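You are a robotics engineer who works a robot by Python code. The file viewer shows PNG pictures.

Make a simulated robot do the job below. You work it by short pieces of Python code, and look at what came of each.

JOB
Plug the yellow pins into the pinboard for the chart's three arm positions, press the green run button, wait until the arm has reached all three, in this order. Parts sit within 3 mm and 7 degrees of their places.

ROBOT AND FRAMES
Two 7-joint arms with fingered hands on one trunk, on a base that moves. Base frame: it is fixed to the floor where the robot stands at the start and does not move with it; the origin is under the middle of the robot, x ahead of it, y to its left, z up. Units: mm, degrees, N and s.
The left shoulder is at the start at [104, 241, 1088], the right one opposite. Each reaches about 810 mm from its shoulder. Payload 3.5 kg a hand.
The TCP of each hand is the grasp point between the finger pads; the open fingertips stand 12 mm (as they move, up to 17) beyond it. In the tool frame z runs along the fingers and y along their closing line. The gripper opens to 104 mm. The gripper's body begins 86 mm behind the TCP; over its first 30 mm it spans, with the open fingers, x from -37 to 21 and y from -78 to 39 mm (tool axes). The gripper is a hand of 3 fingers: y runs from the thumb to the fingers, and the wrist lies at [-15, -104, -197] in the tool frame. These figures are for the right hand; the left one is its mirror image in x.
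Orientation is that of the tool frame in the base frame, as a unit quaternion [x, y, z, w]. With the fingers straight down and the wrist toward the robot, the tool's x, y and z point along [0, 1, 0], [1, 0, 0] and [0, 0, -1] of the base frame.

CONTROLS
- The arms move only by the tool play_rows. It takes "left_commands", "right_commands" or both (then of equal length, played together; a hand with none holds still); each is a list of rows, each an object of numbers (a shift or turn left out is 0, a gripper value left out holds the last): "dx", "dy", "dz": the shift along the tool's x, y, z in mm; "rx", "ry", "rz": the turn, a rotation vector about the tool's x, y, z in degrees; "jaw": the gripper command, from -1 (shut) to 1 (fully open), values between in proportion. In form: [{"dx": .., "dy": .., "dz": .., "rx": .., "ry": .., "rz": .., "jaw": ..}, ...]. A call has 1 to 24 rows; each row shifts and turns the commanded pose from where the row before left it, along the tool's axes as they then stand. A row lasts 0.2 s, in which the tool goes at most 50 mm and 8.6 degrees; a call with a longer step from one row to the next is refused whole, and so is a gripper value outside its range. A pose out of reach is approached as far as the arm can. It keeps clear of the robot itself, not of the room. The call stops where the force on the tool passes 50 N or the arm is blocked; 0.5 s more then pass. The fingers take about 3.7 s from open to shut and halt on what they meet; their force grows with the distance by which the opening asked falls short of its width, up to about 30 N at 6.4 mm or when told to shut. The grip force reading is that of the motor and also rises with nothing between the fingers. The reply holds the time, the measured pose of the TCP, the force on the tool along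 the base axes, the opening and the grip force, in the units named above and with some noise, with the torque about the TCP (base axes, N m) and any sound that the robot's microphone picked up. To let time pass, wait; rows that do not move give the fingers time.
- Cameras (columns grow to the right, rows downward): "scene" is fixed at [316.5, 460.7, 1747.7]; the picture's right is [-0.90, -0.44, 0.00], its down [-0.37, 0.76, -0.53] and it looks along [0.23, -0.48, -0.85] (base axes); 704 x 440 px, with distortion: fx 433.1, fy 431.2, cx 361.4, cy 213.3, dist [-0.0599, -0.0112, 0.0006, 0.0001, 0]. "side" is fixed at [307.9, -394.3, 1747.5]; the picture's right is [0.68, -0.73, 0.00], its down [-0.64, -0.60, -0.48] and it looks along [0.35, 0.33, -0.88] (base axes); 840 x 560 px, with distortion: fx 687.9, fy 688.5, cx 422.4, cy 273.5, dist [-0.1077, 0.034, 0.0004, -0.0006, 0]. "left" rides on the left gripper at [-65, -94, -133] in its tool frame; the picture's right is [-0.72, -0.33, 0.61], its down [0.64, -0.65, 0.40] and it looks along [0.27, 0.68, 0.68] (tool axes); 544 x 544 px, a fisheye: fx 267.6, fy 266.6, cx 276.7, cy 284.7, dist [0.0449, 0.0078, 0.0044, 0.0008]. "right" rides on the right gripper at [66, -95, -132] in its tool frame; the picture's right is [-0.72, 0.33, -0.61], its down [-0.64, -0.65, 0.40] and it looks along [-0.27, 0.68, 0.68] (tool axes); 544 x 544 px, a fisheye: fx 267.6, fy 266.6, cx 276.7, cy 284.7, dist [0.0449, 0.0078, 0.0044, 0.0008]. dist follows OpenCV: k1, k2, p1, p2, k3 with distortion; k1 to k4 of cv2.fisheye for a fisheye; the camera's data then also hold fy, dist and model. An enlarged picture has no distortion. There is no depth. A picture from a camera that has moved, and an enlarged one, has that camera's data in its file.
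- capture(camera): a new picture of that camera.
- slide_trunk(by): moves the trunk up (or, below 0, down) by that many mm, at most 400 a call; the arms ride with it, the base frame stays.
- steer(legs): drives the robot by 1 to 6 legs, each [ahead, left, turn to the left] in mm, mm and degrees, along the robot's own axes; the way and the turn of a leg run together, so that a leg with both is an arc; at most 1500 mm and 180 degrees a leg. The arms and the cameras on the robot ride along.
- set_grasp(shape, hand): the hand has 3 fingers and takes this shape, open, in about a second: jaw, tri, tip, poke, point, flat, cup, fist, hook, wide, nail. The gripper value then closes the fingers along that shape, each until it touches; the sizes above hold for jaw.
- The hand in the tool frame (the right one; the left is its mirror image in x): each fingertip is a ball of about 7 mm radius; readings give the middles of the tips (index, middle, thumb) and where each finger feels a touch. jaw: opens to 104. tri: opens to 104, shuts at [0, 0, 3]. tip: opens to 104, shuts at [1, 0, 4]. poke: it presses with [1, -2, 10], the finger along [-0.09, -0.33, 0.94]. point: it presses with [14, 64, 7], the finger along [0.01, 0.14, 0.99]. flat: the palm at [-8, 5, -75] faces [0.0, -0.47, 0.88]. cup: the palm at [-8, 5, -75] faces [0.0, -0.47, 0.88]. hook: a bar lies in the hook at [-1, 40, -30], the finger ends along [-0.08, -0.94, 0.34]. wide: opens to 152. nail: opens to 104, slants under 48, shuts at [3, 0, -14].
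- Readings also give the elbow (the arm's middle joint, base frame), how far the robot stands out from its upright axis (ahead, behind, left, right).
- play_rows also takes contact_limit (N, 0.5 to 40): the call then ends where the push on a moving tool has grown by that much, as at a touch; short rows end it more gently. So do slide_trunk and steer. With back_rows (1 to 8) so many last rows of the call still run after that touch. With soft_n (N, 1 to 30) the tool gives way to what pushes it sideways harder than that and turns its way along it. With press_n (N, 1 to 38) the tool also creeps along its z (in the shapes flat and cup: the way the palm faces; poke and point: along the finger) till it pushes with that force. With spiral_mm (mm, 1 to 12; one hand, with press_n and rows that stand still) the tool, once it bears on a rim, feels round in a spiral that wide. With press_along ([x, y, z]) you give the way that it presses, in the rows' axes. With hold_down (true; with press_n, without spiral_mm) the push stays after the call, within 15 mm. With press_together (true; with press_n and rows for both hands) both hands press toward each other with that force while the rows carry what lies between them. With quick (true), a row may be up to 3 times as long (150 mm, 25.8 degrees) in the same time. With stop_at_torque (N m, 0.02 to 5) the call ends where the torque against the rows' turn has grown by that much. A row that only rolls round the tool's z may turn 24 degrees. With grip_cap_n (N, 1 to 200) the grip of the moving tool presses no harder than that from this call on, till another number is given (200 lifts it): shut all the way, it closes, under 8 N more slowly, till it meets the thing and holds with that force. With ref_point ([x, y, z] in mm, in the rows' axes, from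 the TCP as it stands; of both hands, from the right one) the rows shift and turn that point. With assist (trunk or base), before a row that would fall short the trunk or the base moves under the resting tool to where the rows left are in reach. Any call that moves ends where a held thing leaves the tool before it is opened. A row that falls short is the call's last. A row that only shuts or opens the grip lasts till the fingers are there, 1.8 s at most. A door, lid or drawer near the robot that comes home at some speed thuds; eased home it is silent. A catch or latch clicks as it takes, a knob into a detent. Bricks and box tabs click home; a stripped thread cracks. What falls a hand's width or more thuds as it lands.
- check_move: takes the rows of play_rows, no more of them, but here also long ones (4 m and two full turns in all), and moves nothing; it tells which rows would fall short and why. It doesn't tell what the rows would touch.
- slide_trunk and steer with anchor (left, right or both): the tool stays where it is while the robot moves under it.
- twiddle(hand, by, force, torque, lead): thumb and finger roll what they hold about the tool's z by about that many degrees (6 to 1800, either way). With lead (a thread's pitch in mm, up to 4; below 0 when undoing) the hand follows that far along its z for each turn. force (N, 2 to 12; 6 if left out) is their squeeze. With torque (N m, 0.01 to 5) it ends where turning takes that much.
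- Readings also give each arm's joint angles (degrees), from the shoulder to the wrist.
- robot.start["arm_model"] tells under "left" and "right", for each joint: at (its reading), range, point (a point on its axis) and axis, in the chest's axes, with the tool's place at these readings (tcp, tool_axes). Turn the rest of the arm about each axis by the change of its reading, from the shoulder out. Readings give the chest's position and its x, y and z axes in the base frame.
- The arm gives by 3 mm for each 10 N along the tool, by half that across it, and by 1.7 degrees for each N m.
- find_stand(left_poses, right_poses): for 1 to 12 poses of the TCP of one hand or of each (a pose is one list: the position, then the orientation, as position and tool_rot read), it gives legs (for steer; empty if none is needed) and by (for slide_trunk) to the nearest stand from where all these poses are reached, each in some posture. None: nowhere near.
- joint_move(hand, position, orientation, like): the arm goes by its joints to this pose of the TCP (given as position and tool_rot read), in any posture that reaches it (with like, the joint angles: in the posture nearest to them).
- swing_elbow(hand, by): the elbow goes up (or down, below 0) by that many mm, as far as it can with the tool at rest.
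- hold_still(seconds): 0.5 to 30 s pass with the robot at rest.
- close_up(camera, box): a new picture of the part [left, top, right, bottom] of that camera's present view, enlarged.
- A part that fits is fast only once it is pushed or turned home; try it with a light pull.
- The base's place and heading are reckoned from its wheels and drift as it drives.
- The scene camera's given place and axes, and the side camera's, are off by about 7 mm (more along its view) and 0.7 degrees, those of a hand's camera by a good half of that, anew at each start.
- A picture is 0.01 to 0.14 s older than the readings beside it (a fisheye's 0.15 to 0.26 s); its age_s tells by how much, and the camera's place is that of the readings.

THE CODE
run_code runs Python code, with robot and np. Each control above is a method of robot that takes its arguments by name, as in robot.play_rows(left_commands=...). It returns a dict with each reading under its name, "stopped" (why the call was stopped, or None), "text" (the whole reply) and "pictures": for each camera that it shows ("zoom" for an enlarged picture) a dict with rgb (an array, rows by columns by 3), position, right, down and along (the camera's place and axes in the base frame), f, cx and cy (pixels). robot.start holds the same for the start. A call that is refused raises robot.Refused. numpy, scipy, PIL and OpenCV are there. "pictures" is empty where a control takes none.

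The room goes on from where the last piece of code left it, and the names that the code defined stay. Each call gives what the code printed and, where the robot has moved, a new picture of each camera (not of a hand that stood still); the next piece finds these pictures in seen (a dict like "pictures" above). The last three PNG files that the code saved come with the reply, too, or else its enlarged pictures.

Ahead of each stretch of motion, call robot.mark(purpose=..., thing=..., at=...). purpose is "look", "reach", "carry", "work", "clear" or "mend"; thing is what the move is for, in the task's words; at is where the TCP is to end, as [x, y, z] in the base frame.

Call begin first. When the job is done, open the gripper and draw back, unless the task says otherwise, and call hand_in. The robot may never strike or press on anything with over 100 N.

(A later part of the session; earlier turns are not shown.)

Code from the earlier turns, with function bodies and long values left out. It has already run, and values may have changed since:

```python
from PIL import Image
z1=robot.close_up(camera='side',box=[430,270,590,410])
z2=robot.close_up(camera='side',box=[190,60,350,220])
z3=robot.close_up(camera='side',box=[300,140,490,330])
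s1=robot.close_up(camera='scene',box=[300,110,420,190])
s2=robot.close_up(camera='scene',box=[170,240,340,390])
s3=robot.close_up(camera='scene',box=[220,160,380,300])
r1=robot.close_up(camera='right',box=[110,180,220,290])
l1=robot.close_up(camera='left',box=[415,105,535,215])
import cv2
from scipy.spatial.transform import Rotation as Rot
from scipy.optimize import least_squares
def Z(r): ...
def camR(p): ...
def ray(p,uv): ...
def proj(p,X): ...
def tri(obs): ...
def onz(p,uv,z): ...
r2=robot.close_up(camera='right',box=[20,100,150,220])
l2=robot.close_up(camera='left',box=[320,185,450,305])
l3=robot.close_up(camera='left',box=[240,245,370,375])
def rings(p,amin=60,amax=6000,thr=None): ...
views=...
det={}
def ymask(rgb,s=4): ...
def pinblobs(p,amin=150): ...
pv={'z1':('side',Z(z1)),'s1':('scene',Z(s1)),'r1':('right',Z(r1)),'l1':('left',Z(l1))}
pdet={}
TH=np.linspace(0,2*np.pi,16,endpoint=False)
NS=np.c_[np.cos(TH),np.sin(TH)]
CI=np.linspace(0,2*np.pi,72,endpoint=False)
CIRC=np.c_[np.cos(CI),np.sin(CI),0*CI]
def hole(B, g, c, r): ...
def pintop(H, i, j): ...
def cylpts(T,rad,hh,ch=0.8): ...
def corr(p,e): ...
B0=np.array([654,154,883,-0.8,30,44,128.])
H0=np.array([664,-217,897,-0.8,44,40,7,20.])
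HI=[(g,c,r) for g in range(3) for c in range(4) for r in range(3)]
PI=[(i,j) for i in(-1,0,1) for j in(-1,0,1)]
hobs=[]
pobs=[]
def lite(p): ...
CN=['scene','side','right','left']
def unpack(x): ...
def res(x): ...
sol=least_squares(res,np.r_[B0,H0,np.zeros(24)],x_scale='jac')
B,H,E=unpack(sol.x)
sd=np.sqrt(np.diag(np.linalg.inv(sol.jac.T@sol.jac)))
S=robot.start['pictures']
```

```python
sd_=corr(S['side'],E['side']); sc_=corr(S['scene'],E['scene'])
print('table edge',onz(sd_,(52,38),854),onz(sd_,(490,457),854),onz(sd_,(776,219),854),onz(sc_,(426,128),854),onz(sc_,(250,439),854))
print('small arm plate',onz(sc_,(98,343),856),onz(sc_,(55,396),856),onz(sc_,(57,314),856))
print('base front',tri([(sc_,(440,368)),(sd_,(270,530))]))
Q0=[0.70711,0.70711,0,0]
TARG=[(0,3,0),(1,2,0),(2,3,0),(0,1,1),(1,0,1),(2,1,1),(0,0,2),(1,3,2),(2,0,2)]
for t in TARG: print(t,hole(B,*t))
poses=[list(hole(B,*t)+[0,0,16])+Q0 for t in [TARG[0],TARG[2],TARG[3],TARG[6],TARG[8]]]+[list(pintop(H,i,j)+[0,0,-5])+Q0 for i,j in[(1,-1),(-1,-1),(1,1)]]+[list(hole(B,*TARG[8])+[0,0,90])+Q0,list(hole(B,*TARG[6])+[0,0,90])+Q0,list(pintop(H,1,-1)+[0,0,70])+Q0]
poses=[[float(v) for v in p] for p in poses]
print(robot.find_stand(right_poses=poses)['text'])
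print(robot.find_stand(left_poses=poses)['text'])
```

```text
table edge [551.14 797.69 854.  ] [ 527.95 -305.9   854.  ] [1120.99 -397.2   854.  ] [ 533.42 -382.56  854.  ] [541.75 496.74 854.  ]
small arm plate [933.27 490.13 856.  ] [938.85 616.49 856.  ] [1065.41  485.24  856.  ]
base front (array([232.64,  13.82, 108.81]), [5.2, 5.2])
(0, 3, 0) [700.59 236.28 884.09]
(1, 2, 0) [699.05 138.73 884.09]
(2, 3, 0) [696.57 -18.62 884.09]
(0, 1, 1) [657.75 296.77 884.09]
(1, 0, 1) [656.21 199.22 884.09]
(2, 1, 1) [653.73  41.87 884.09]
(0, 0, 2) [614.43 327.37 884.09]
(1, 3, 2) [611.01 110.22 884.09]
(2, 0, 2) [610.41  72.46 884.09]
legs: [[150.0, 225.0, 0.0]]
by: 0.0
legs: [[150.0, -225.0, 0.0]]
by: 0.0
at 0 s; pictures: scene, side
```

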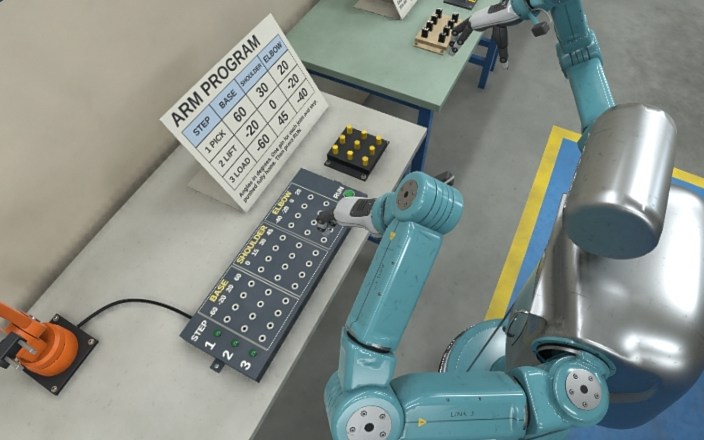

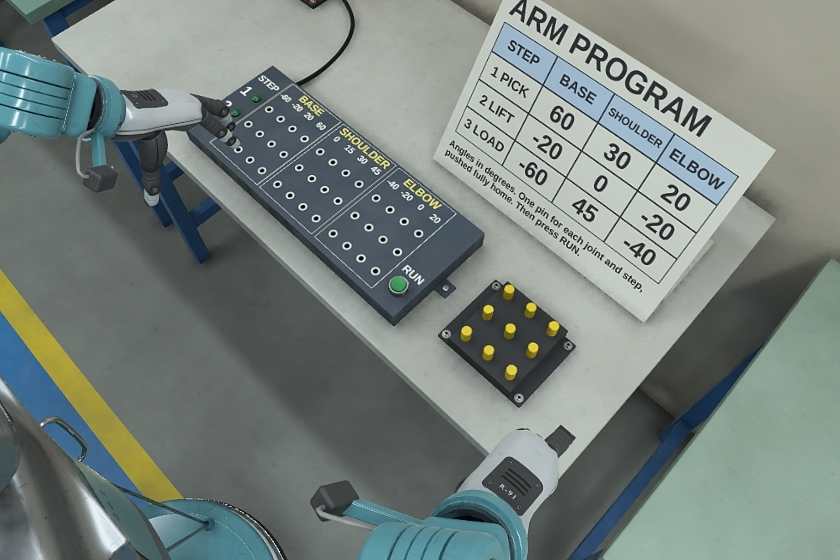

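```python
AM=robot.start['arm_model']
def fk(side,q):
    m=AM[side]; R=np.eye(3); t=np.zeros(3); pts=[]
    for a0,p,ax,qq in zip(m['at'],m['point'],m['axis'],q):
        p=np.array(p); pts.append(R@p+t)
        Ri=Rot.from_rotvec(np.radians(qq-a0)*np.array(ax)/np.linalg.norm(ax)).as_matrix()
        t=R@(p-Ri@p)+t; R=R@Ri
    return R@np.array(m['tcp'])+t, R@np.array(m['tool_axes']).T, np.array(pts)
Rc0=np.array(robot.start['chest axes']).T; pc0=np.array(robot.start['chest position'])
R0=Rot.from_quat(Q0).as_matrix()
def Rz(a): return Rot.from_euler('z',a,degrees=True).as_matrix()
def ik(side,P,R,pc,Rc,q0):
    lo,hi=np.array(AM[side]['range']).T; mid=(lo+hi)/2; hw=(hi-lo)/2
    def f(q):
        p,r,_=fk(side,q)
        return np.r_[Rc@p+pc-P,300*Rot.from_matrix((Rc@r).T@R).as_rotvec(),1.0*((q-mid)/hw)**5,0.002*(q-q0)]
    s=least_squares(f,np.clip(q0,lo+.01,hi-.01),bounds=(lo,hi))
    return s.x,np.linalg.norm(s.fun[:6]),np.minimum(s.x-lo,hi-s.x).min(),Rc@fk(side,s.x)[2][3]+pc
for st in [(150,225,0),(130,250,0),(80,230,18),(60,220,25)]:
    Rb=Rz(st[2]); pc=Rb@pc0+[st[0],st[1],0]; Rc=Rb@Rc0; q=np.array(AM['right']['at'])
    print(st,'left tcp',Rb@np.array(robot.start['left_position'])+[st[0],st[1],0],'left cam',Rb@S['left']['position']+[st[0],st[1],0],'right tcp',Rb@np.array(robot.start['right_position'])+[st[0],st[1],0])
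    for p in poses[::-1]:
        q,e,mg,el=ik('right',np.array(p[:3]),R0,pc,Rc,q); print('  ',np.round(p[:3]),q.round(),round(e,1),round(mg),el.round())
```

```text
(150, 225, 0) left tcp [ 635.1  367.4 1104.5] left cam [ 540.6  302.2 1237. ] right tcp [ 587.5 -136.2 1144.2]
   [ 711. -257.  968.] [ 93.  79. -62.  93.  80. -71.  14.] 0.0 44 [ 341. -307. 1085.]
   [614. 327. 974.] [130.  -5. -97.  98.  79. -85. 104.] 0.0 18 [ 524.   37. 1218.]
   [610.  72. 974.] [129.  47. -98. 135.  73. -84.  89.] 0.0 9 [ 460. -219. 1182.]
   [ 712. -177.  893.] [ 97.  77. -82. 106.  69. -60.  34.] 0.0 38 [ 351. -304. 1081.]
   [ 623. -255.  893.] [ 87.  98. -75. 114.  80. -53.  20.] 0.0 30 [ 243. -319. 1099.]
   [ 711. -257.  893.] [ 86.  81. -70.  95.  78. -57.  16.] 0.0 49 [ 330. -310. 1075.]
   [610.  72. 900.] [ 115.   47. -100.  138.   57.  -84.   94.] 0.0 6 [ 477. -219. 1128.]
   [614. 327. 900.] [ 119.   -6. -101.  100.   67.  -86.  109.] 0.0 17 [ 543.   42. 1163.]
   [658. 297. 900.] [ 118.    1. -102.   99.   65.  -82.  102.] 0.0 24 [ 550.    8. 1155.]
   [697. -19. 900.] [105.  60. -90. 121.  58. -74.  65.] 0.0 23 [ 431. -263. 1092.]
   [701. 236. 900.] [ 114.   12. -100.  100.   61.  -80.   93.] 0.0 35 [ 552.  -52. 1139.]
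(130, 250, 0) left tcp [ 615.1  392.4 1104.5] left cam [ 520.6  327.2 1237. ] right tcp [ 567.5 -111.2 1144.2]
   [ 711. -257.  968.] [ 94.  75. -63.  83.  81. -71.   7.] 0.0 44 [ 339. -276. 1084.]
   [614. 327. 974.] [129.   0. -98. 100.  77. -84. 101.] 0.0 23 [ 509.   36. 1215.]
   [610.  72. 974.] [126.  52. -96. 132.  72. -83.  82.] 0.0 12 [ 428. -211. 1166.]
   [ 712. -177.  893.] [ 97.  75. -81.  98.  72. -59.  27.] 0.0 46 [ 341. -275. 1080.]
   [ 623. -255.  893.] [ 87.  95. -74. 105.  83. -53.  14.] 0.0 39 [ 240. -294. 1095.]
   [ 711. -257.  893.] [ 87.  77. -69.  85.  81. -58.   9.] 0.0 57 [ 327. -279. 1071.]
   [610.  72. 900.] [111.  53. -96. 135.  56. -83.  86.] 0.0 9 [ 439. -214. 1112.]
   [614. 327. 900.] [ 119.   -1. -102.  102.   66.  -84.  106.] 0.0 22 [ 527.   41. 1162.]
   [658. 297. 900.] [ 117.    6. -102.   99.   64.  -81.   98.] 0.0 29 [ 532.    8. 1151.]
   [697. -19. 900.] [103.  61. -87. 115.  60. -71.  59.] 0.0 29 [ 405. -242. 1087.]
   [701. 236. 900.] [112.  16. -98. 100.  60. -79.  88.] 0.0 36 [ 530.  -49. 1129.]
(80, 230, 18) left tcp [ 497.35  515.33 1104.5 ] left cam [ 427.63  424.12 1237.  ] right tcp [ 607.7    21.67 1144.2 ]
   [ 711. -257.  968.] [ 89.  99. -63.  83.  89. -65.   4.] 0.0 48 [ 333. -259. 1106.]
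   [614. 327. 974.] [ 131.   21. -105.  108.   77.  -87.  104.] 0.0 28 [ 530.   37. 1215.]
   [610.  72. 974.] [126.  76. -94. 137.  70. -91.  78.] 0.0 7 [ 433. -209. 1125.]
   [ 712. -177.  893.] [ 96.  98. -83. 100.  77. -55.  24.] 0.0 44 [ 336. -259. 1093.]
   [ 623. -255.  893.] [ 93. 117. -84. 104.  89. -49.   7.] 0.0 30 [ 240. -269. 1110.]
   [ 711. -257.  893.] [ 87. 100. -76.  85.  90. -50.   5.] 0.0 47 [ 327. -261. 1102.]
   [610.  72. 900.] [105.  78. -89. 140.  55. -85.  82.] 0.0 4 [ 432. -212. 1090.]
   [614. 327. 900.] [ 121.   21. -107.  110.   66.  -86.  110.] 0.0 29 [ 547.   43. 1165.]
   [658. 297. 900.] [ 118.   28. -105.  108.   62.  -84.  101.] 0.0 31 [ 550.    6. 1148.]
   [697. -19. 900.] [ 98.  85. -83. 119.  60. -70.  57.] 0.0 25 [ 397. -234. 1087.]
   [701. 236. 900.] [112.  40. -99. 107.  58. -83.  89.] 0.0 32 [ 543.  -53. 1121.]
(60, 220, 25) left tcp [ 439.47  554.07 1104.5 ] left cam [ 381.38  455.04 1237.  ] right tcp [ 609.16   77.54 1144.2 ]
   [ 711. -257.  968.] [ 95. 106. -70.  81.  90. -65.   1.] 0.0 41 [ 334. -247. 1106.]
   [614. 327. 974.] [ 131.   30. -106.  111.   75.  -89.  104.] 0.0 26 [ 535.   36. 1208.]
   [610.  72. 974.] [121.  85. -87. 138.  70. -93.  74.] 0.0 6 [ 429. -203. 1105.]
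   [ 712. -177.  893.] [ 95. 106. -84.  98.  79. -53.  22.] 0.0 41 [ 333. -247. 1099.]
   [ 623. -255.  893.] [ 99. 124. -88. 102.  90. -50.   4.] 0.0 23 [ 240. -256. 1102.]
   [ 711. -257.  893.] [ 92. 107. -82.  83.  93. -50.   1.] 0.0 40 [ 328. -248. 1105.]
   [610.  72. 900.] [ 93.  88. -77. 141.  55. -84.  79.] 0.0 3 [ 421. -209. 1087.]
   [614. 327. 900.] [ 120.   30. -108.  113.   64.  -88.  110.] 0.0 27 [ 552.   43. 1159.]
   [658. 297. 900.] [ 117.   37. -105.  110.   61.  -86.  101.] 0.0 29 [ 553.    5. 1142.]
   [697. -19. 900.] [ 96.  95. -81. 119.  62. -68.  55.] 0.0 25 [ 390. -227. 1092.]
   [701. 236. 900.] [112.  49. -99. 110.  57. -84.  88.] 0.0 31 [ 543.  -53. 1115.]
at 0 s; pictures: none, as the robot has not moved
```

```python
st=(45,210,18)
Rb=Rz(st[2]); pc=Rb@pc0+[st[0],st[1],0]; Rc=Rb@Rc0; q=np.array(AM['right']['at']); mm=[]
for p in poses[::-1]:
    q,e,mg,el=ik('right',np.array(p[:3]),R0,pc,Rc,q); mm.append((round(e,1),round(mg),round(q[3])))
print(mm)
assert all(m[0]<0.5 and m[1]>5 for m in mm)
at=Rb@np.array(robot.start['right_position'])+[st[0],st[1],0]
robot.mark(purpose='reach',thing='yellow pin',at=[float(v) for v in at])
last=robot.steer(legs=[[76,201,18]])
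print(last['text'])
```

```text
[(np.float64(0.0), 47, 78), (np.float64(0.0), 29, 98), (np.float64(0.0), 15, 129), (np.float64(0.0), 50, 94), (np.float64(0.0), 37, 101), (np.float64(0.0), 54, 80), (np.float64(0.0), 12, 132), (np.float64(0.0), 31, 100), (np.float64(0.0), 33, 97), (np.float64(0.0), 33, 111), (np.float64(0.0), 35, 96)]
clock: 2.0
left_position: [452.7, 502.0, 1102.4]
left_tool_rot: [0.58, 0.814, 0.0, 0.001]
left_wrist_force: [-0.5, -0.1, 0.3]
left_moment: [0.04, 0.01, -0.01]
left_gripper_width: 103.7
left_finger_force: 0.1
left_shape: jaw
left_fingertips: [[-5.7, 58.1, 3.1], [12.3, 58.3, 3.5], [0.0, -59.0, 3.0]]
left_joint angles: [112.9, 34.2, -55.4, 115.5, 75.7, -115.2, 71.2]
left_elbow: [255.0, 692.6, 1145.3]
right_position: [571.5, 9.5, 1143.7]
right_tool_rot: [0.581, 0.814, -0.001, 0.001]
right_wrist_force: [0.2, 0.4, 0.7]
right_moment: [-0.02, 0.02, 0.01]
right_gripper_width: 103.6
right_finger_force: 0.0
right_shape: jaw
right_fingertips: [[5.4, 57.2, 3.2], [-10.6, 59.4, 3.9], [0.0, -59.1, 1.8]]
right_joint angles: [107.4, 67.7, -36.3, 113.3, 87.2, -115.2, 39.1]
right_elbow: [426.6, -203.4, 1116.7]
trunk travel left (down, up): [-186.0, 568.0]
robot x, y, heading: [41.8, 209.2, 18.7]
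stands out: [561.0, 240.0, 463.0, 587.0]
chest position: [121.1, 235.0, 1093.1]
chest axes: [[0.9196, 0.3137, -0.2363], [-0.323, 0.9464, -0.0004], [0.2235, 0.0767, 0.9717]]
at 2 s; pictures: scene, right, left, side
```

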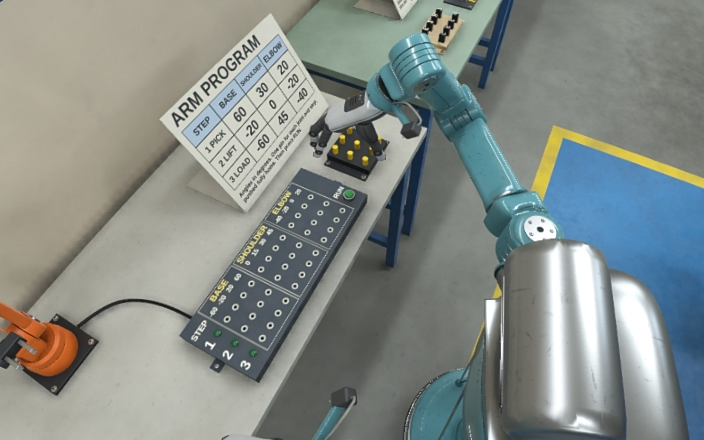

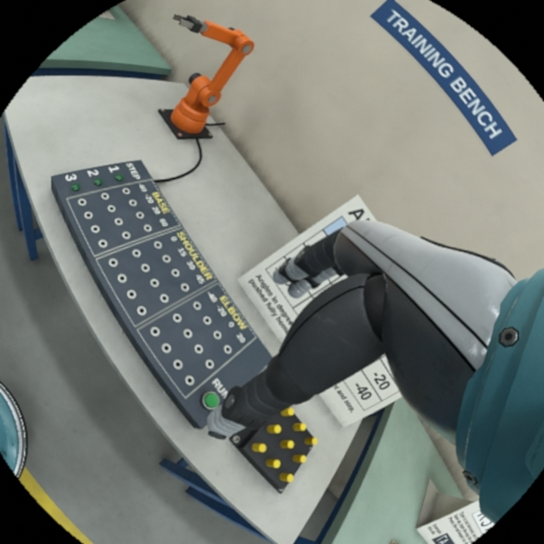

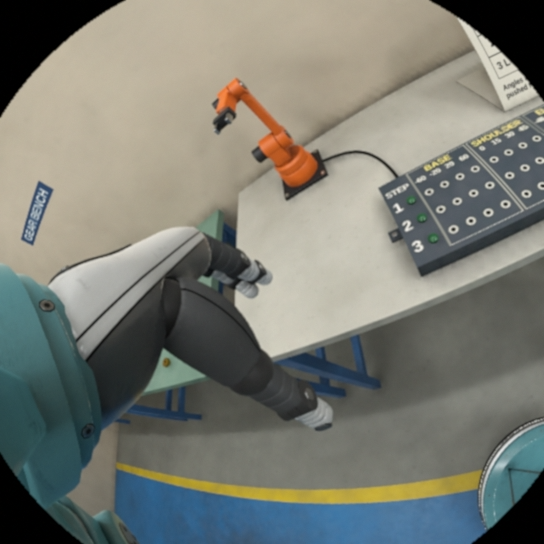

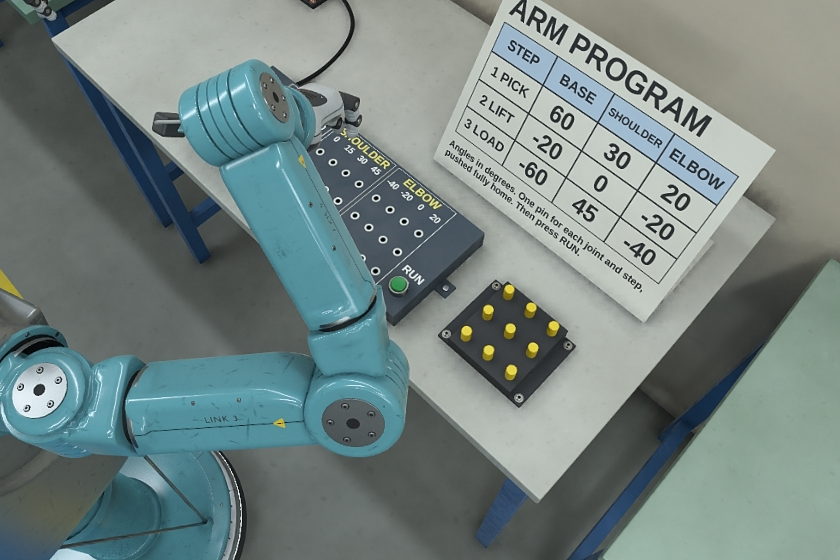

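```python
ra=[robot.close_up(camera='right',box=b) for b in ([70,180,180,290],[120,270,250,400],[245,400,330,485])]
la=[robot.close_up(camera='left',box=[415,130,535,250])]
for r in ra: print({k:np.round(v,4).tolist() for k,v in lite(Z(r)).items()})
print({k:v for k,v in lite(seen['right']).items()})
c=robot.capture(camera='right'); print(c.keys(), c['text'])
```

```text
{'position': [459.3, 38.8, 1276.8], 'right': [0.5409, -0.5747, 0.6142], 'down': [-0.4109, -0.8177, -0.4033], 'along': [0.734, -0.0342, -0.6784], 'f': 891.0, 'cx': 878.6, 'cy': 484.5, 'age_s': 0.19}
{'position': [459.3, 38.8, 1276.8], 'right': [0.5409, -0.5747, 0.6142], 'down': [-0.4109, -0.8177, -0.4033], 'along': [0.734, -0.0342, -0.6784], 'f': 920.3, 'cx': 636.1, 'cy': 65.1, 'age_s': 0.19}
{'position': [459.3, 38.8, 1276.8], 'right': [0.5409, -0.5747, 0.6142], 'down': [-0.4109, -0.8177, -0.4033], 'along': [0.734, -0.0342, -0.6784], 'f': 1201.1, 'cx': 212.4, 'cy': -549.8, 'age_s': 0.19}
{'position': array([ 459.3,   38.8, 1276.8]), 'right': array([ 0.54, -0.57,  0.61]), 'down': array([-0.41, -0.82, -0.4 ]), 'along': array([ 0.73, -0.03, -0.68]), 'f': 267.6, 'cx': 276.7, 'cy': 284.7, 'fy': 266.6, 'dist': array([0.04, 0.01, 0.  , 0.  ]), 'model': 'fisheye', 'age_s': 0.19}
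dict_keys(['stopped', 'text', 'taken', 'pictures']) taken
at 2 s; pictures: 021_zoom.png, 022_zoom.png, 023_zoom.png
```

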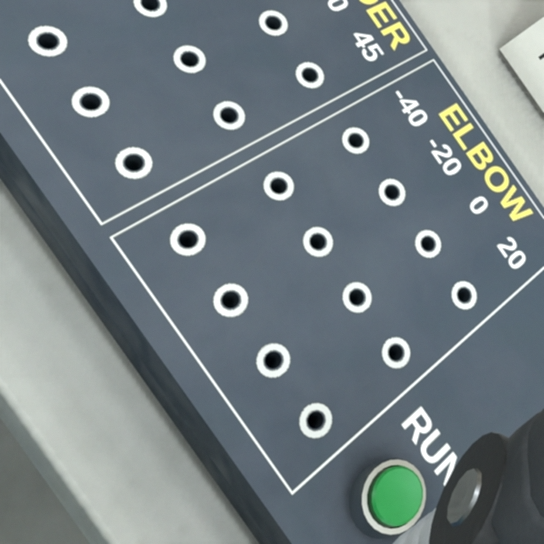

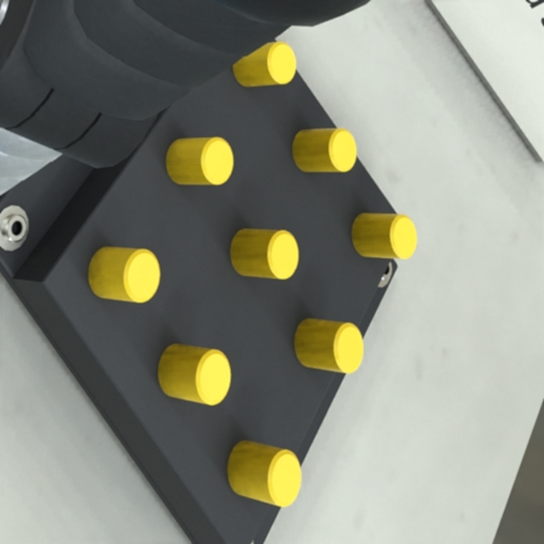

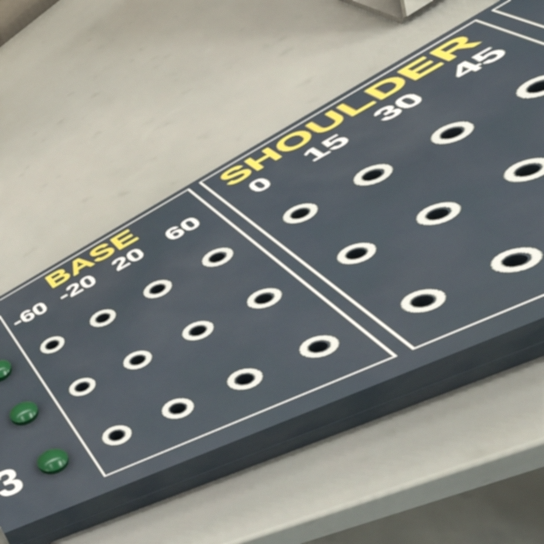

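```python
HO=[(c,'0'+c,p,ids,uv) for c,p,ids,uv in hobs]; PO=[(c,'0'+c,p,ij,sup) for c,p,ij,sup in pobs]
SH={'0right':np.zeros(6),'0left':np.zeros(6)}; ODO=np.zeros(3)
def odo(p,o):
    q=dict(p); R=Rz(o[2]); c0=np.array([42,209,0.])
    q['position']=R@(p['position']-c0)+c0+[o[0],o[1],0]
    for k in('right','down','along'): q[k]=R@p[k]
    return q
def cam(c,sid,p,E_=None,SH_=None,O_=None):
    E_=E if E_ is None else E_; SH_=SH if SH_ is None else SH_; O_=ODO if O_ is None else O_
    q=corr(p,E_[c]+SH_.get(sid,0))
    return odo(q,O_) if (sid[0]=='0' or c in('scene','side')) else q
def add_holes(c,sid,p,tol=10):
    q=cam(c,sid,p); HP=np.array([hole(B,*h) for h in HI]); ids=[];uv=[]
    for d in rings(p,amax=30000):
        X=onz(q,d[:2],B[2]); dd=np.linalg.norm(HP-X,axis=1); n=dd.argmin()
        if dd[n]<tol:
            e=cv2.fitEllipse(proj(q,HP[n]+CIRC*6.5).astype(np.float32))[0]
            ids.append(HI[n]);uv.append(d[:2]-(np.array(e)-proj(q,HP[n])[0]))
    if ids: HO.append((c,sid,lite(p),ids,np.array(uv))); SH.setdefault(sid,np.zeros(6))
    return ids
def add_pins(c,sid,p,tol=10,shape_tol=0.3):
    q=cam(c,sid,p); PP=np.array([pintop(H,*h) for h in PI]); got=[]
    for b in pinblobs(p):
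        if b.min()<2 or b[:,0].max()>p['rgb'].shape[1]-3 or b[:,1].max()>p['rgb'].shape[0]-3: continue
        X=onz(q,b.mean(0),H[2]-H[7]/2); dd=np.linalg.norm((PP-X)[:,:2],axis=1); n=dd.argmin()
        if dd[n]>tol: continue
        sup=(b@NS.T).max(0); d=(proj(q,cylpts(PP[n],H[6],H[7]))@NS.T).max(0)-sup
        A=np.c_[NS,np.ones(16)]; rr=d-A@np.linalg.lstsq(A,d,rcond=None)[0]; mmpp=((PP[n]-q['position'])@q['along'])/q['f']
        if np.abs(rr).max()*mmpp>shape_tol: continue
        PO.append((c,sid,lite(p),PI[n],sup)); got.append(PI[n]); SH.setdefault(sid,np.zeros(6))
    return got
def bundle(verbose=True):
    global B,H,E,ODO,SH
    ks=list(SH)
    def un(x): return x[:7],x[7:15],{c:x[15+6*i:21+6*i] for i,c in enumerate(CN)},x[39:42],{k:x[42+6*i:48+6*i] for i,k in enumerate(ks)}
    def res(x):
        B_,H_,E_,O_,S_=un(x); r=[]
        for c,sid,p,ids,uv in HO:
            q=cam(c,sid,p,E_,S_,O_); X=np.array([hole(B_,*h) for h in ids]); ppm=p['f']/((hole(B0,*ids[0])-p['position'])@p['along'])
            r.append(((proj(q,X)-uv)/np.hypot(0.3,0.1*ppm)).ravel())
        for c,sid,p,ij,sup in PO:
            ppm=p['f']/((pintop(H0,*ij)-p['position'])@p['along'])
            r.append(((proj(cam(c,sid,p,E_,S_,O_),cylpts(pintop(H_,*ij),H_[6],H_[7]))@NS.T).max(0)-sup)/np.hypot(1.0,0.25*ppm))
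        for c in CN: r.append(E_[c]/((1 if c in('scene','side') else 0.6)*np.array([4,4,7,.4,.4,.4])))
        r.append(O_/[3,3,.4])
        for k in ks: r.append(S_[k]/[.25,.25,.25,.07,.07,.07])
        r.append((np.r_[B_[4:7],H_[4:6]]-[30,44,128,44,40])/[.06,.08,.2,.08,.08])
        return np.concatenate(r)
    s=least_squares(res,np.r_[B,H,np.concatenate([E[c] for c in CN]),ODO,np.concatenate([SH[k] for k in ks])],x_scale='jac',max_nfev=8)
    B,H,E,ODO,SH=un(s.x); sd=np.sqrt(np.diag(np.linalg.inv(s.jac.T@s.jac)))
    if verbose:
        print('B',B,sd[:4]);print('H',H,sd[7:11]);print('Er',E['right'],sd[27:33],'odo',ODO,'rms',np.sqrt(np.mean(s.fun**2)).round(2))
        for k in ks[-4:]: print(k,SH[k])
for r in ra: print(len(add_holes('right','1r',Z(r))),add_pins('right','1r',Z(r)))
print(len(add_holes('left','1l',Z(la[0]))))
bundle()

# motion helpers
CMD={'p':np.array(last['right_position'],float),'R':Rot.from_quat(last['right_tool_rot']).as_matrix()}
def jaw_of(w): return float(np.clip(2*w/104-1,-1,1))
def rows_for(path,jaws=None,start=None):
    p,R=(CMD['p'],CMD['R']) if start is None else start; rows=[]
    for i,(P,RR) in enumerate(path):
        d=R.T@(np.array(P)-p); rv=np.degrees(Rot.from_matrix(R.T@RR).as_rotvec())
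        row=dict(zip(('dx','dy','dz','rx','ry','rz'),[float(v) for v in np.r_[d,rv]]))
        if jaws is not None:
            j=jaws[i] if hasattr(jaws,'__len__') else jaws
            if j is not None: row['jaw']=float(j)
        rows.append(row); p,R=np.array(P),RR
    return rows
def curve(ctrl,R1=None,vmax=44,acc=16,n=None):
    # smooth Bezier from the commanded pose through control points, trapezoid speed
    from math import comb
    C=np.array([CMD['p']]+[np.array(c,float) for c in ctrl]); k=len(C)-1; t=np.linspace(0,1,400)[:,None]
    P=sum(comb(k,i)*t**i*(1-t)**(k-i)*C[i] for i in range(k+1))
    return sample(P,R1,vmax,acc,n)
def sample(P,R1=None,vmax=44,acc=16,n=None):
    s=np.r_[0,np.cumsum(np.linalg.norm(np.diff(P,axis=0),axis=1))]; L=s[-1]
    for m in range(n or 1,25):
        v=np.minimum(vmax,acc*np.minimum(np.arange(m)+.7,m-np.arange(m)-.3))
        if v.sum()>=L: break
    u=np.cumsum(v)/v.sum(); R1=CMD['R'] if R1 is None else R1; rv=Rot.from_matrix(CMD['R'].T@R1).as_rotvec()
    return [(np.array([np.interp(a*L,s,P[:,i]) for i in range(3)]),CMD['R']@Rot.from_rotvec(rv*a).as_matrix()) for a in u]
def brief(r):
    Rm=Rot.from_quat(r['right_tool_rot']).as_matrix()
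    print('t',r['clock'],'pos',r['right_position'],'rot err',np.degrees(Rot.from_matrix(Rm@R0.T).as_rotvec()),'F',r['right_wrist_force'],'M',r['right_moment'],'w',r['right_gripper_width'],'g',r['right_finger_force'],'tips',r['right_fingertips'],'stopped',r['stopped'])
    for k in r:
        if k not in robot.start: print('   ',k,':',r[k])
def play(path,jaws=None,**kw):
    global last
    last=robot.play_rows(right_commands=rows_for(path,jaws),**kw)
    CMD['p'],CMD['R']=np.array(path[-1][0],float),path[-1][1]
    brief(last); return last
T=pintop(H,-1,1); hov=T+[-1,2.5,32]
path=curve([hov+[0,0,90],hov],R0)
print(len(path),robot.check_move(right_commands=rows_for(path))['text'])
```

```text
22 []
19 []
0 [(-1, 0), (0, -1), (-1, 1), (0, 0), (1, -1), (0, 1), (1, 0)]
19
B [657.17 156.19 882.5   -0.76  30.02  43.97 128.  ] [1.87 1.69 2.04 0.14]
H [ 670.33 -215.9   896.23   -0.76   43.99   39.99    7.01   21.32] [2.18 1.74 2.04 0.14]
Er [ 3.51  0.09  5.12  0.35 -0.07  0.15] [1.58 1.56 2.26 0.1  0.08 0.1 ] odo [ 0.17 -0.78  0.15] rms 0.39
0right [0.23 0.08 0.06 0.   0.06 0.03]
0left [-0.13  0.16 -0.03 -0.07 -0.06  0.08]
1r [-0.19 -0.08 -0.04  0.03 -0.07 -0.01]
1l [ 0.15 -0.13  0.01  0.08  0.05 -0.05]
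10 every row is in reach
right fingertips at the last pose, as now bent (base frame): [[683.0, -168.0, 925.0], [684.0, -185.0, 924.0], [566.0, -174.0, 926.0]]
at 2 s; pictures: scene, side
```

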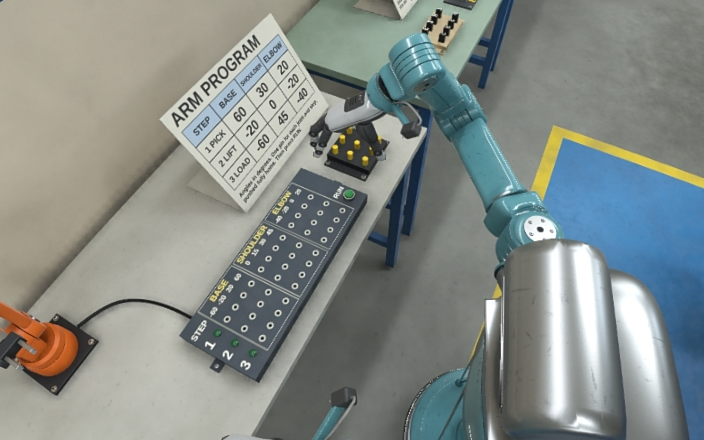

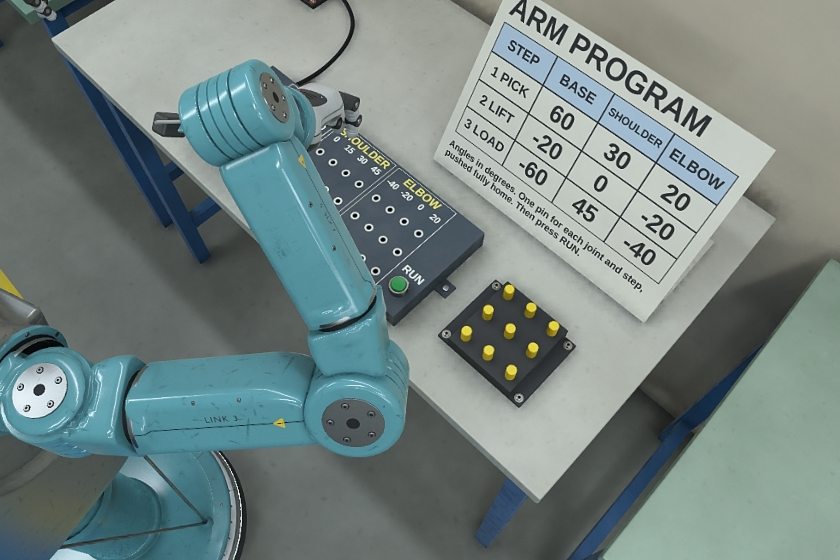

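```python
def toolpose(r): return np.array(r['right_position'],float),Rot.from_quat(r['right_tool_rot']).as_matrix()
def tips(r):
    p,R=toolpose(r); return np.array(r['right_fingertips'])@R.T+p
def ballpts(q,X,rad):
    d=X-q['position']; d/=np.linalg.norm(d); a=np.cross(d,[0.1,0.2,1]); a/=np.linalg.norm(a); b=np.cross(d,a)
    return X+rad*(CIRC[:,:1]*a+CIRC[:,1:2]*b)
def draw(p,q,sets,name,sc=1.5):
    im=cv2.resize(p['rgb'],None,fx=sc,fy=sc,interpolation=cv2.INTER_CUBIC)
    for X,col in sets:
        for u,v in proj(q,X):
            if abs(u)<5000 and abs(v)<5000: cv2.circle(im,(int(round(((u+.5)*sc-.5)*16)),int(round(((v+.5)*sc-.5)*16))),16,col,-1,cv2.LINE_AA,4)
    Image.fromarray(im).save(name)
def zoom_at(camn,X,half,base=None):
    base=base or robot.capture(camera=camn)['pictures'][camn]
    u,v=proj(cam(camn,'x',base),X)[0]; h,w=base['rgb'].shape[:2]; hx=half*w/h
    return Z(robot.close_up(camera=camn,box=[int(max(0,u-hx)),int(max(0,v-half)),int(min(w,u+hx)),int(min(h,v+half))]))
open_read=last; tp=tips(last)
fo1=zoom_at('right',tp[:2].mean(0),40); fo2=zoom_at('right',tp[2],40)
for i,f in enumerate((fo1,fo2)):
    q=cam('right','x',f); draw(f,q,[(ballpts(q,t,7)[::2],(255,0,0)) for t in tp],f'o{i}.png')
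fo3=zoom_at('scene',tp.mean(0)+[0,0,30],40); q=cam('scene','x',fo3); draw(fo3,q,[(ballpts(q,t,7)[::4],(255,0,0)) for t in tp],'o2.png')
```

```text
at 2 s; pictures: o0.png, o1.png, o2.png
```

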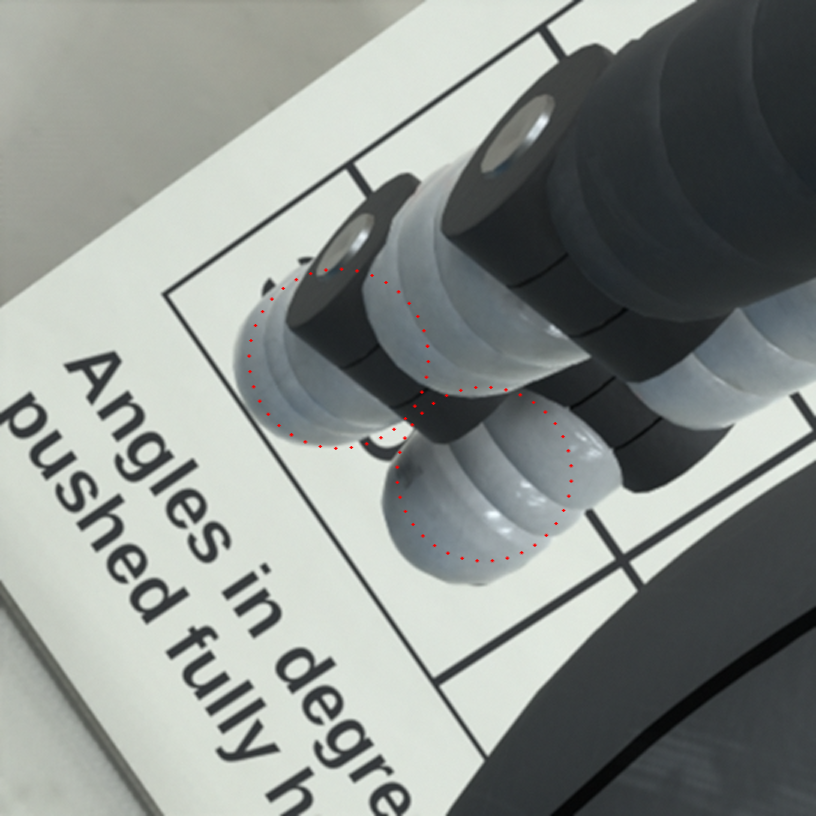

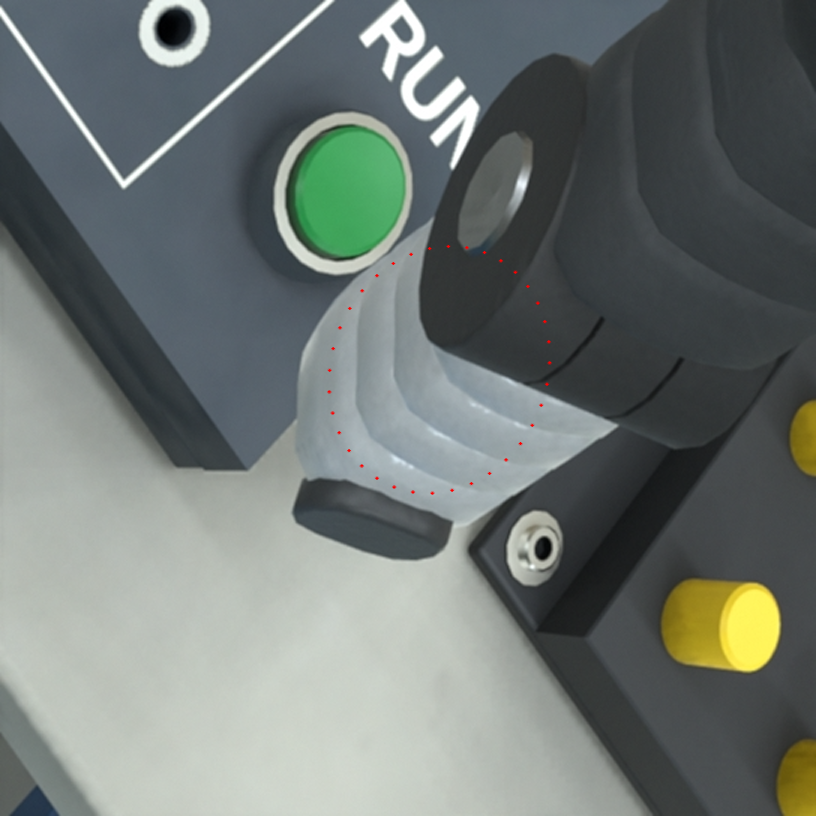

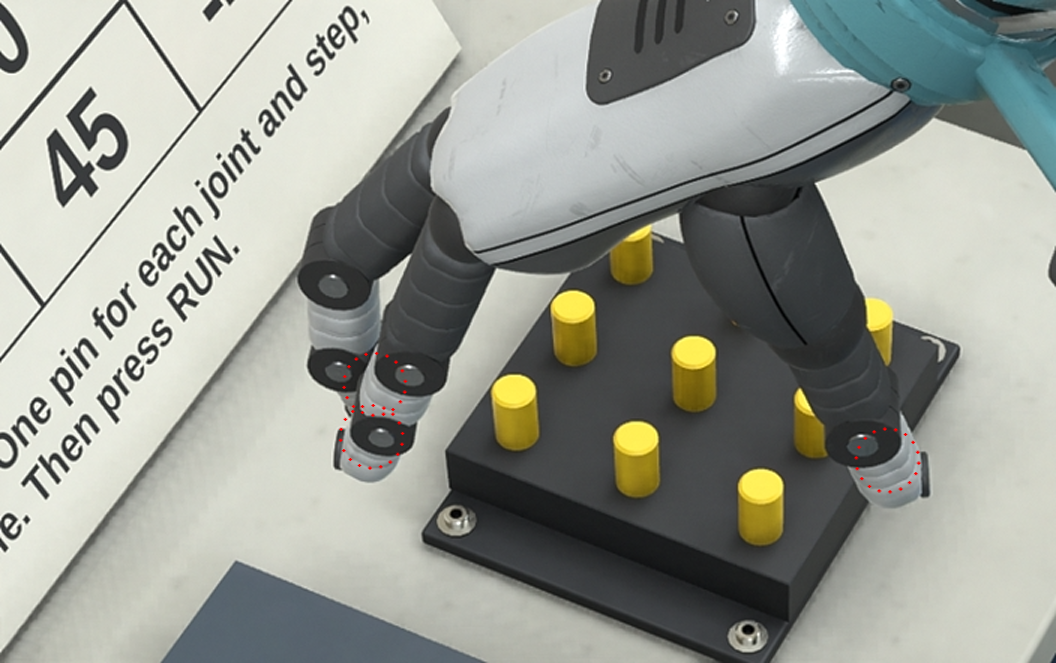

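```python
OPENW=30
robot.mark(purpose='reach',thing='yellow pin',at=[float(v) for v in T+[-1,2.5,-5]])
play(path,jaw_of(OPENW))
tp=tips(last)
base=robot.capture(camera='right')['pictures']['right']
f1=zoom_at('right',(tp.mean(0)+T-[0,0,10])/2,60,base); q=cam('right','x',f1)
draw(f1,q,[(ballpts(q,t,7)[::2],(255,0,0)) for t in tp]+[(cylpts(pintop(H,*ij),H[6],H[7])[::4],(0,0,255)) for ij in PI],'o0.png')
f2=zoom_at('scene',T+[20,0,20],37); q=cam('scene','x',f2); draw(f2,q,[(ballpts(q,t,7)[::6],(255,0,0)) for t in tp],'o1.png')
f3=zoom_at('side',T+[10,0,20],47); q=cam('side','x',f3); draw(f3,q,[(ballpts(q,t,7)[::6],(255,0,0)) for t in tp],'o2.png',1.2)
```

```text
t 4.4 pos [624.9, -172.3, 927.4] rot err [0.16 0.16 0.16] F [0.2, 0.2, 0.2] M [0.01, -0.02, 0.0] w 29.3 g 0.0 tips [[6.3, 22.6, 4.5], [-10.4, 21.5, 4.1], [-0.7, -22.9, 3.7]] stopped None
    right joints allow a turn about the tool's z of : [70.0, -120.0]
at 4 s; pictures: scene, right, side, o0.png, o1.png, o2.png
```

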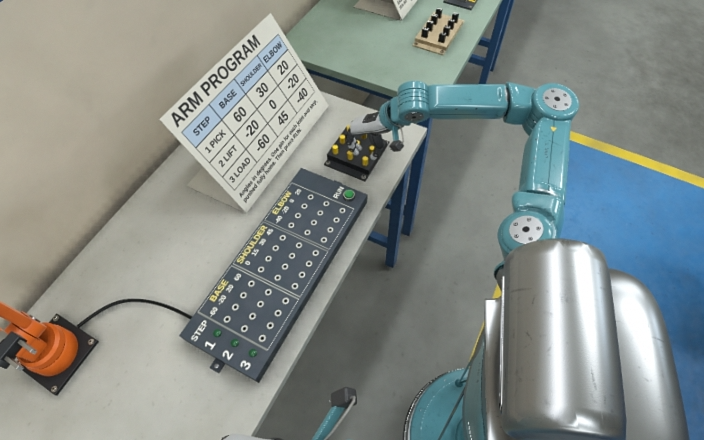

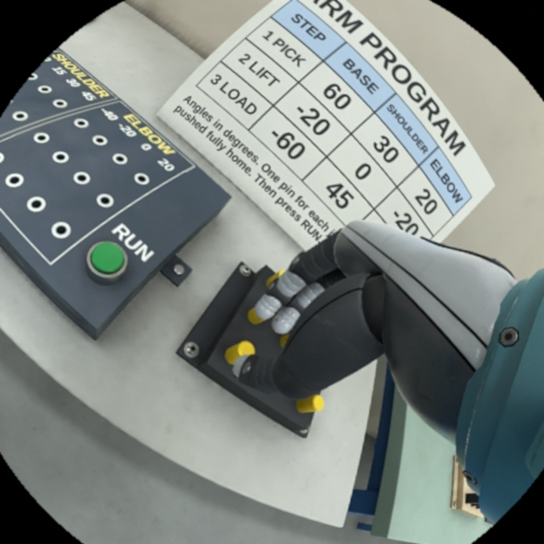

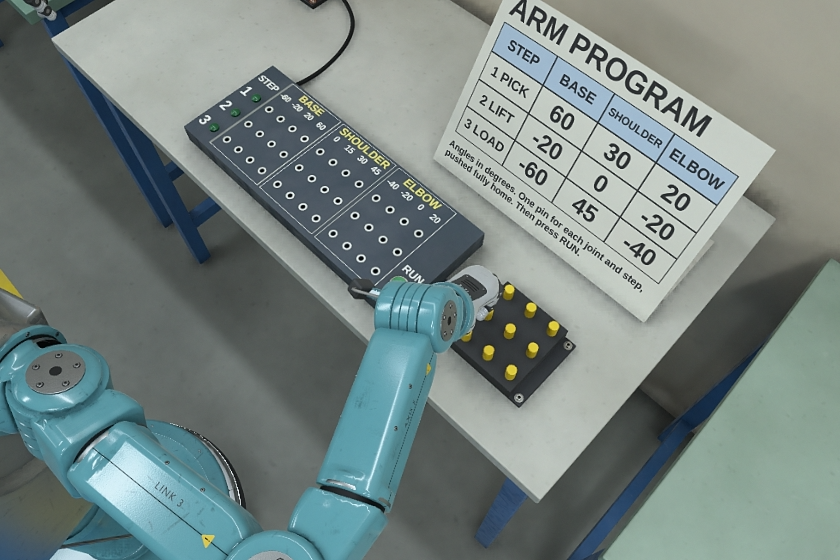

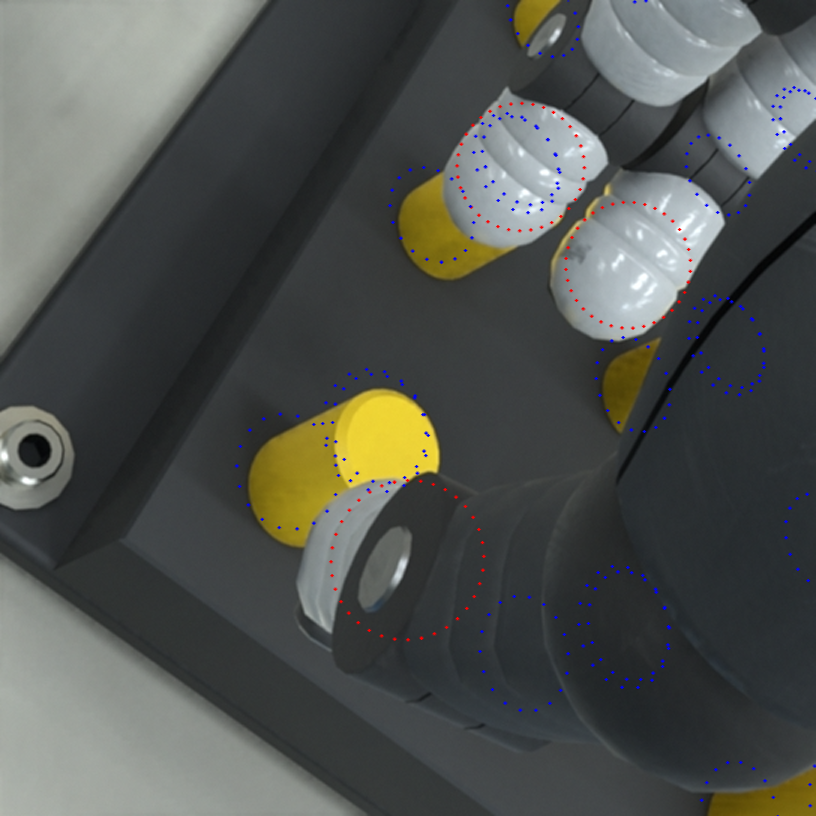

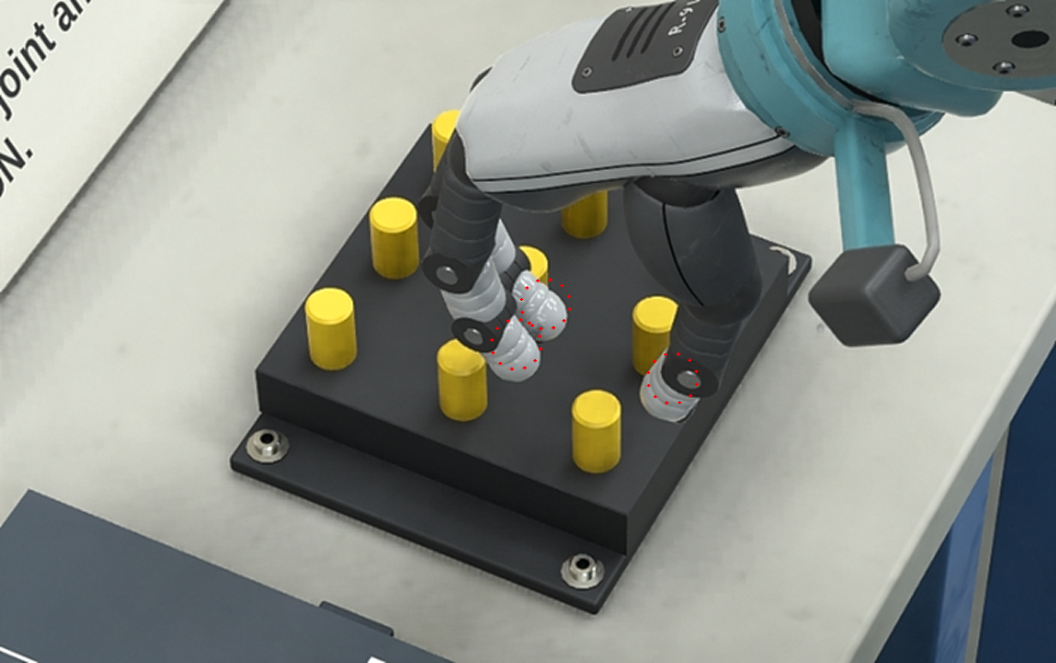

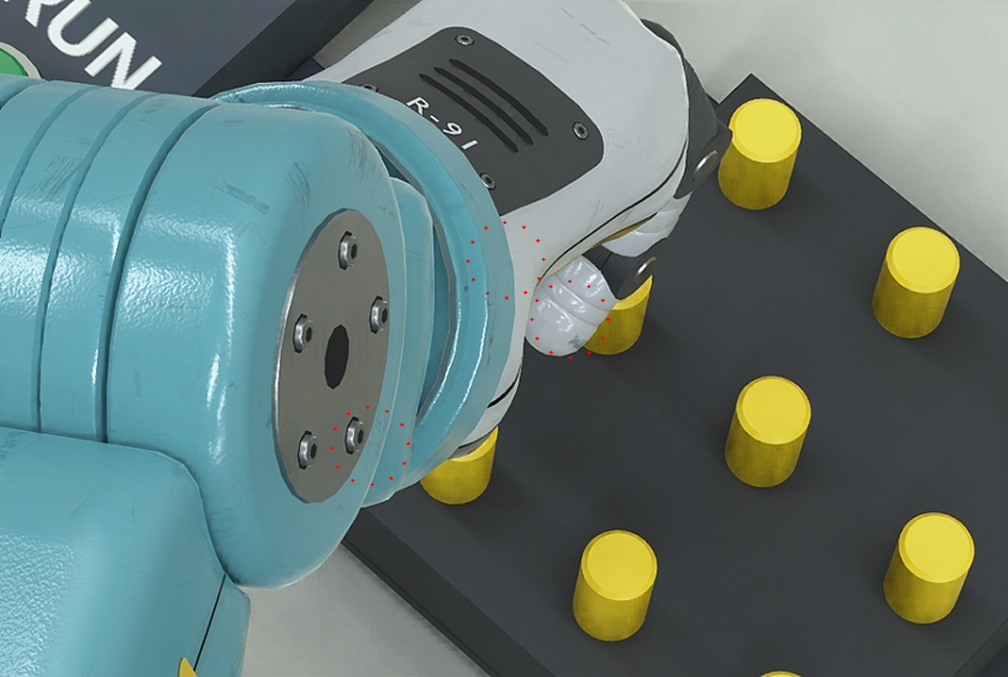

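```python
for bx in ([20,110,160,250],[0,55,100,155]):
    f=Z(robot.close_up(camera='right',box=bx)); print(len(add_holes('right','2r',f)))
f=zoom_at('right',pintop(H,-1,-1)-[0,0,10],45,base); print(add_pins('right','2r',f))
f=zoom_at('right',pintop(H,-1,1)-[0,0,10],45,base); print(add_pins('right','2r',f,shape_tol=0.5))
bundle()
q=cam('right','2r',f1)
draw(f1,q,[(ballpts(q,t,7)[::2],(255,0,0)) for t in tp]+[(cylpts(pintop(H,*ij),H[6],H[7])[::4],(0,0,255)) for ij in PI],'o0.png')
q=cam('scene','x',f2); draw(f2,q,[(ballpts(q,t,7)[::6],(255,0,0)) for t in tp],'o1.png')
q=cam('side','x',f3); draw(f3,q,[(ballpts(q,t,7)[::6],(255,0,0)) for t in tp],'o2.png',1.2)
print(CMD['p'],last['right_position'],f1['position'],R0@np.array([66,-95,-132])+CMD['p'])
```

```text
12
12
[]
[]
B [651.87 153.38 883.79  -0.94  30.07  44.01 128.2 ] [1.19 1.36 1.94 0.11]
H [ 663.84 -219.31  897.66   -0.93   44.02   40.04    7.02   21.36] [1.1  1.37 1.95 0.12]
Er [ 3.13  3.   -0.51  0.2  -0.04  0.28] [1.42 1.19 1.65 0.08 0.07 0.08] odo [-0.82 -3.08  0.15] rms 0.42
0left [-0.19  0.18 -0.05 -0.06 -0.07  0.08]
1r [-0.16  0.18  0.14  0.01 -0.06 -0.03]
1l [ 0.21 -0.13  0.02  0.08  0.06 -0.04]
2r [ 0.   -0.32 -0.35  0.01 -0.03  0.05]
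[ 625.88 -172.82  928.23] [624.9, -172.3, 927.4] [ 528.9 -109.5 1059. ] [ 530.88 -106.82 1060.23]
at 4 s; pictures: o0.png, o1.png, o2.png
```

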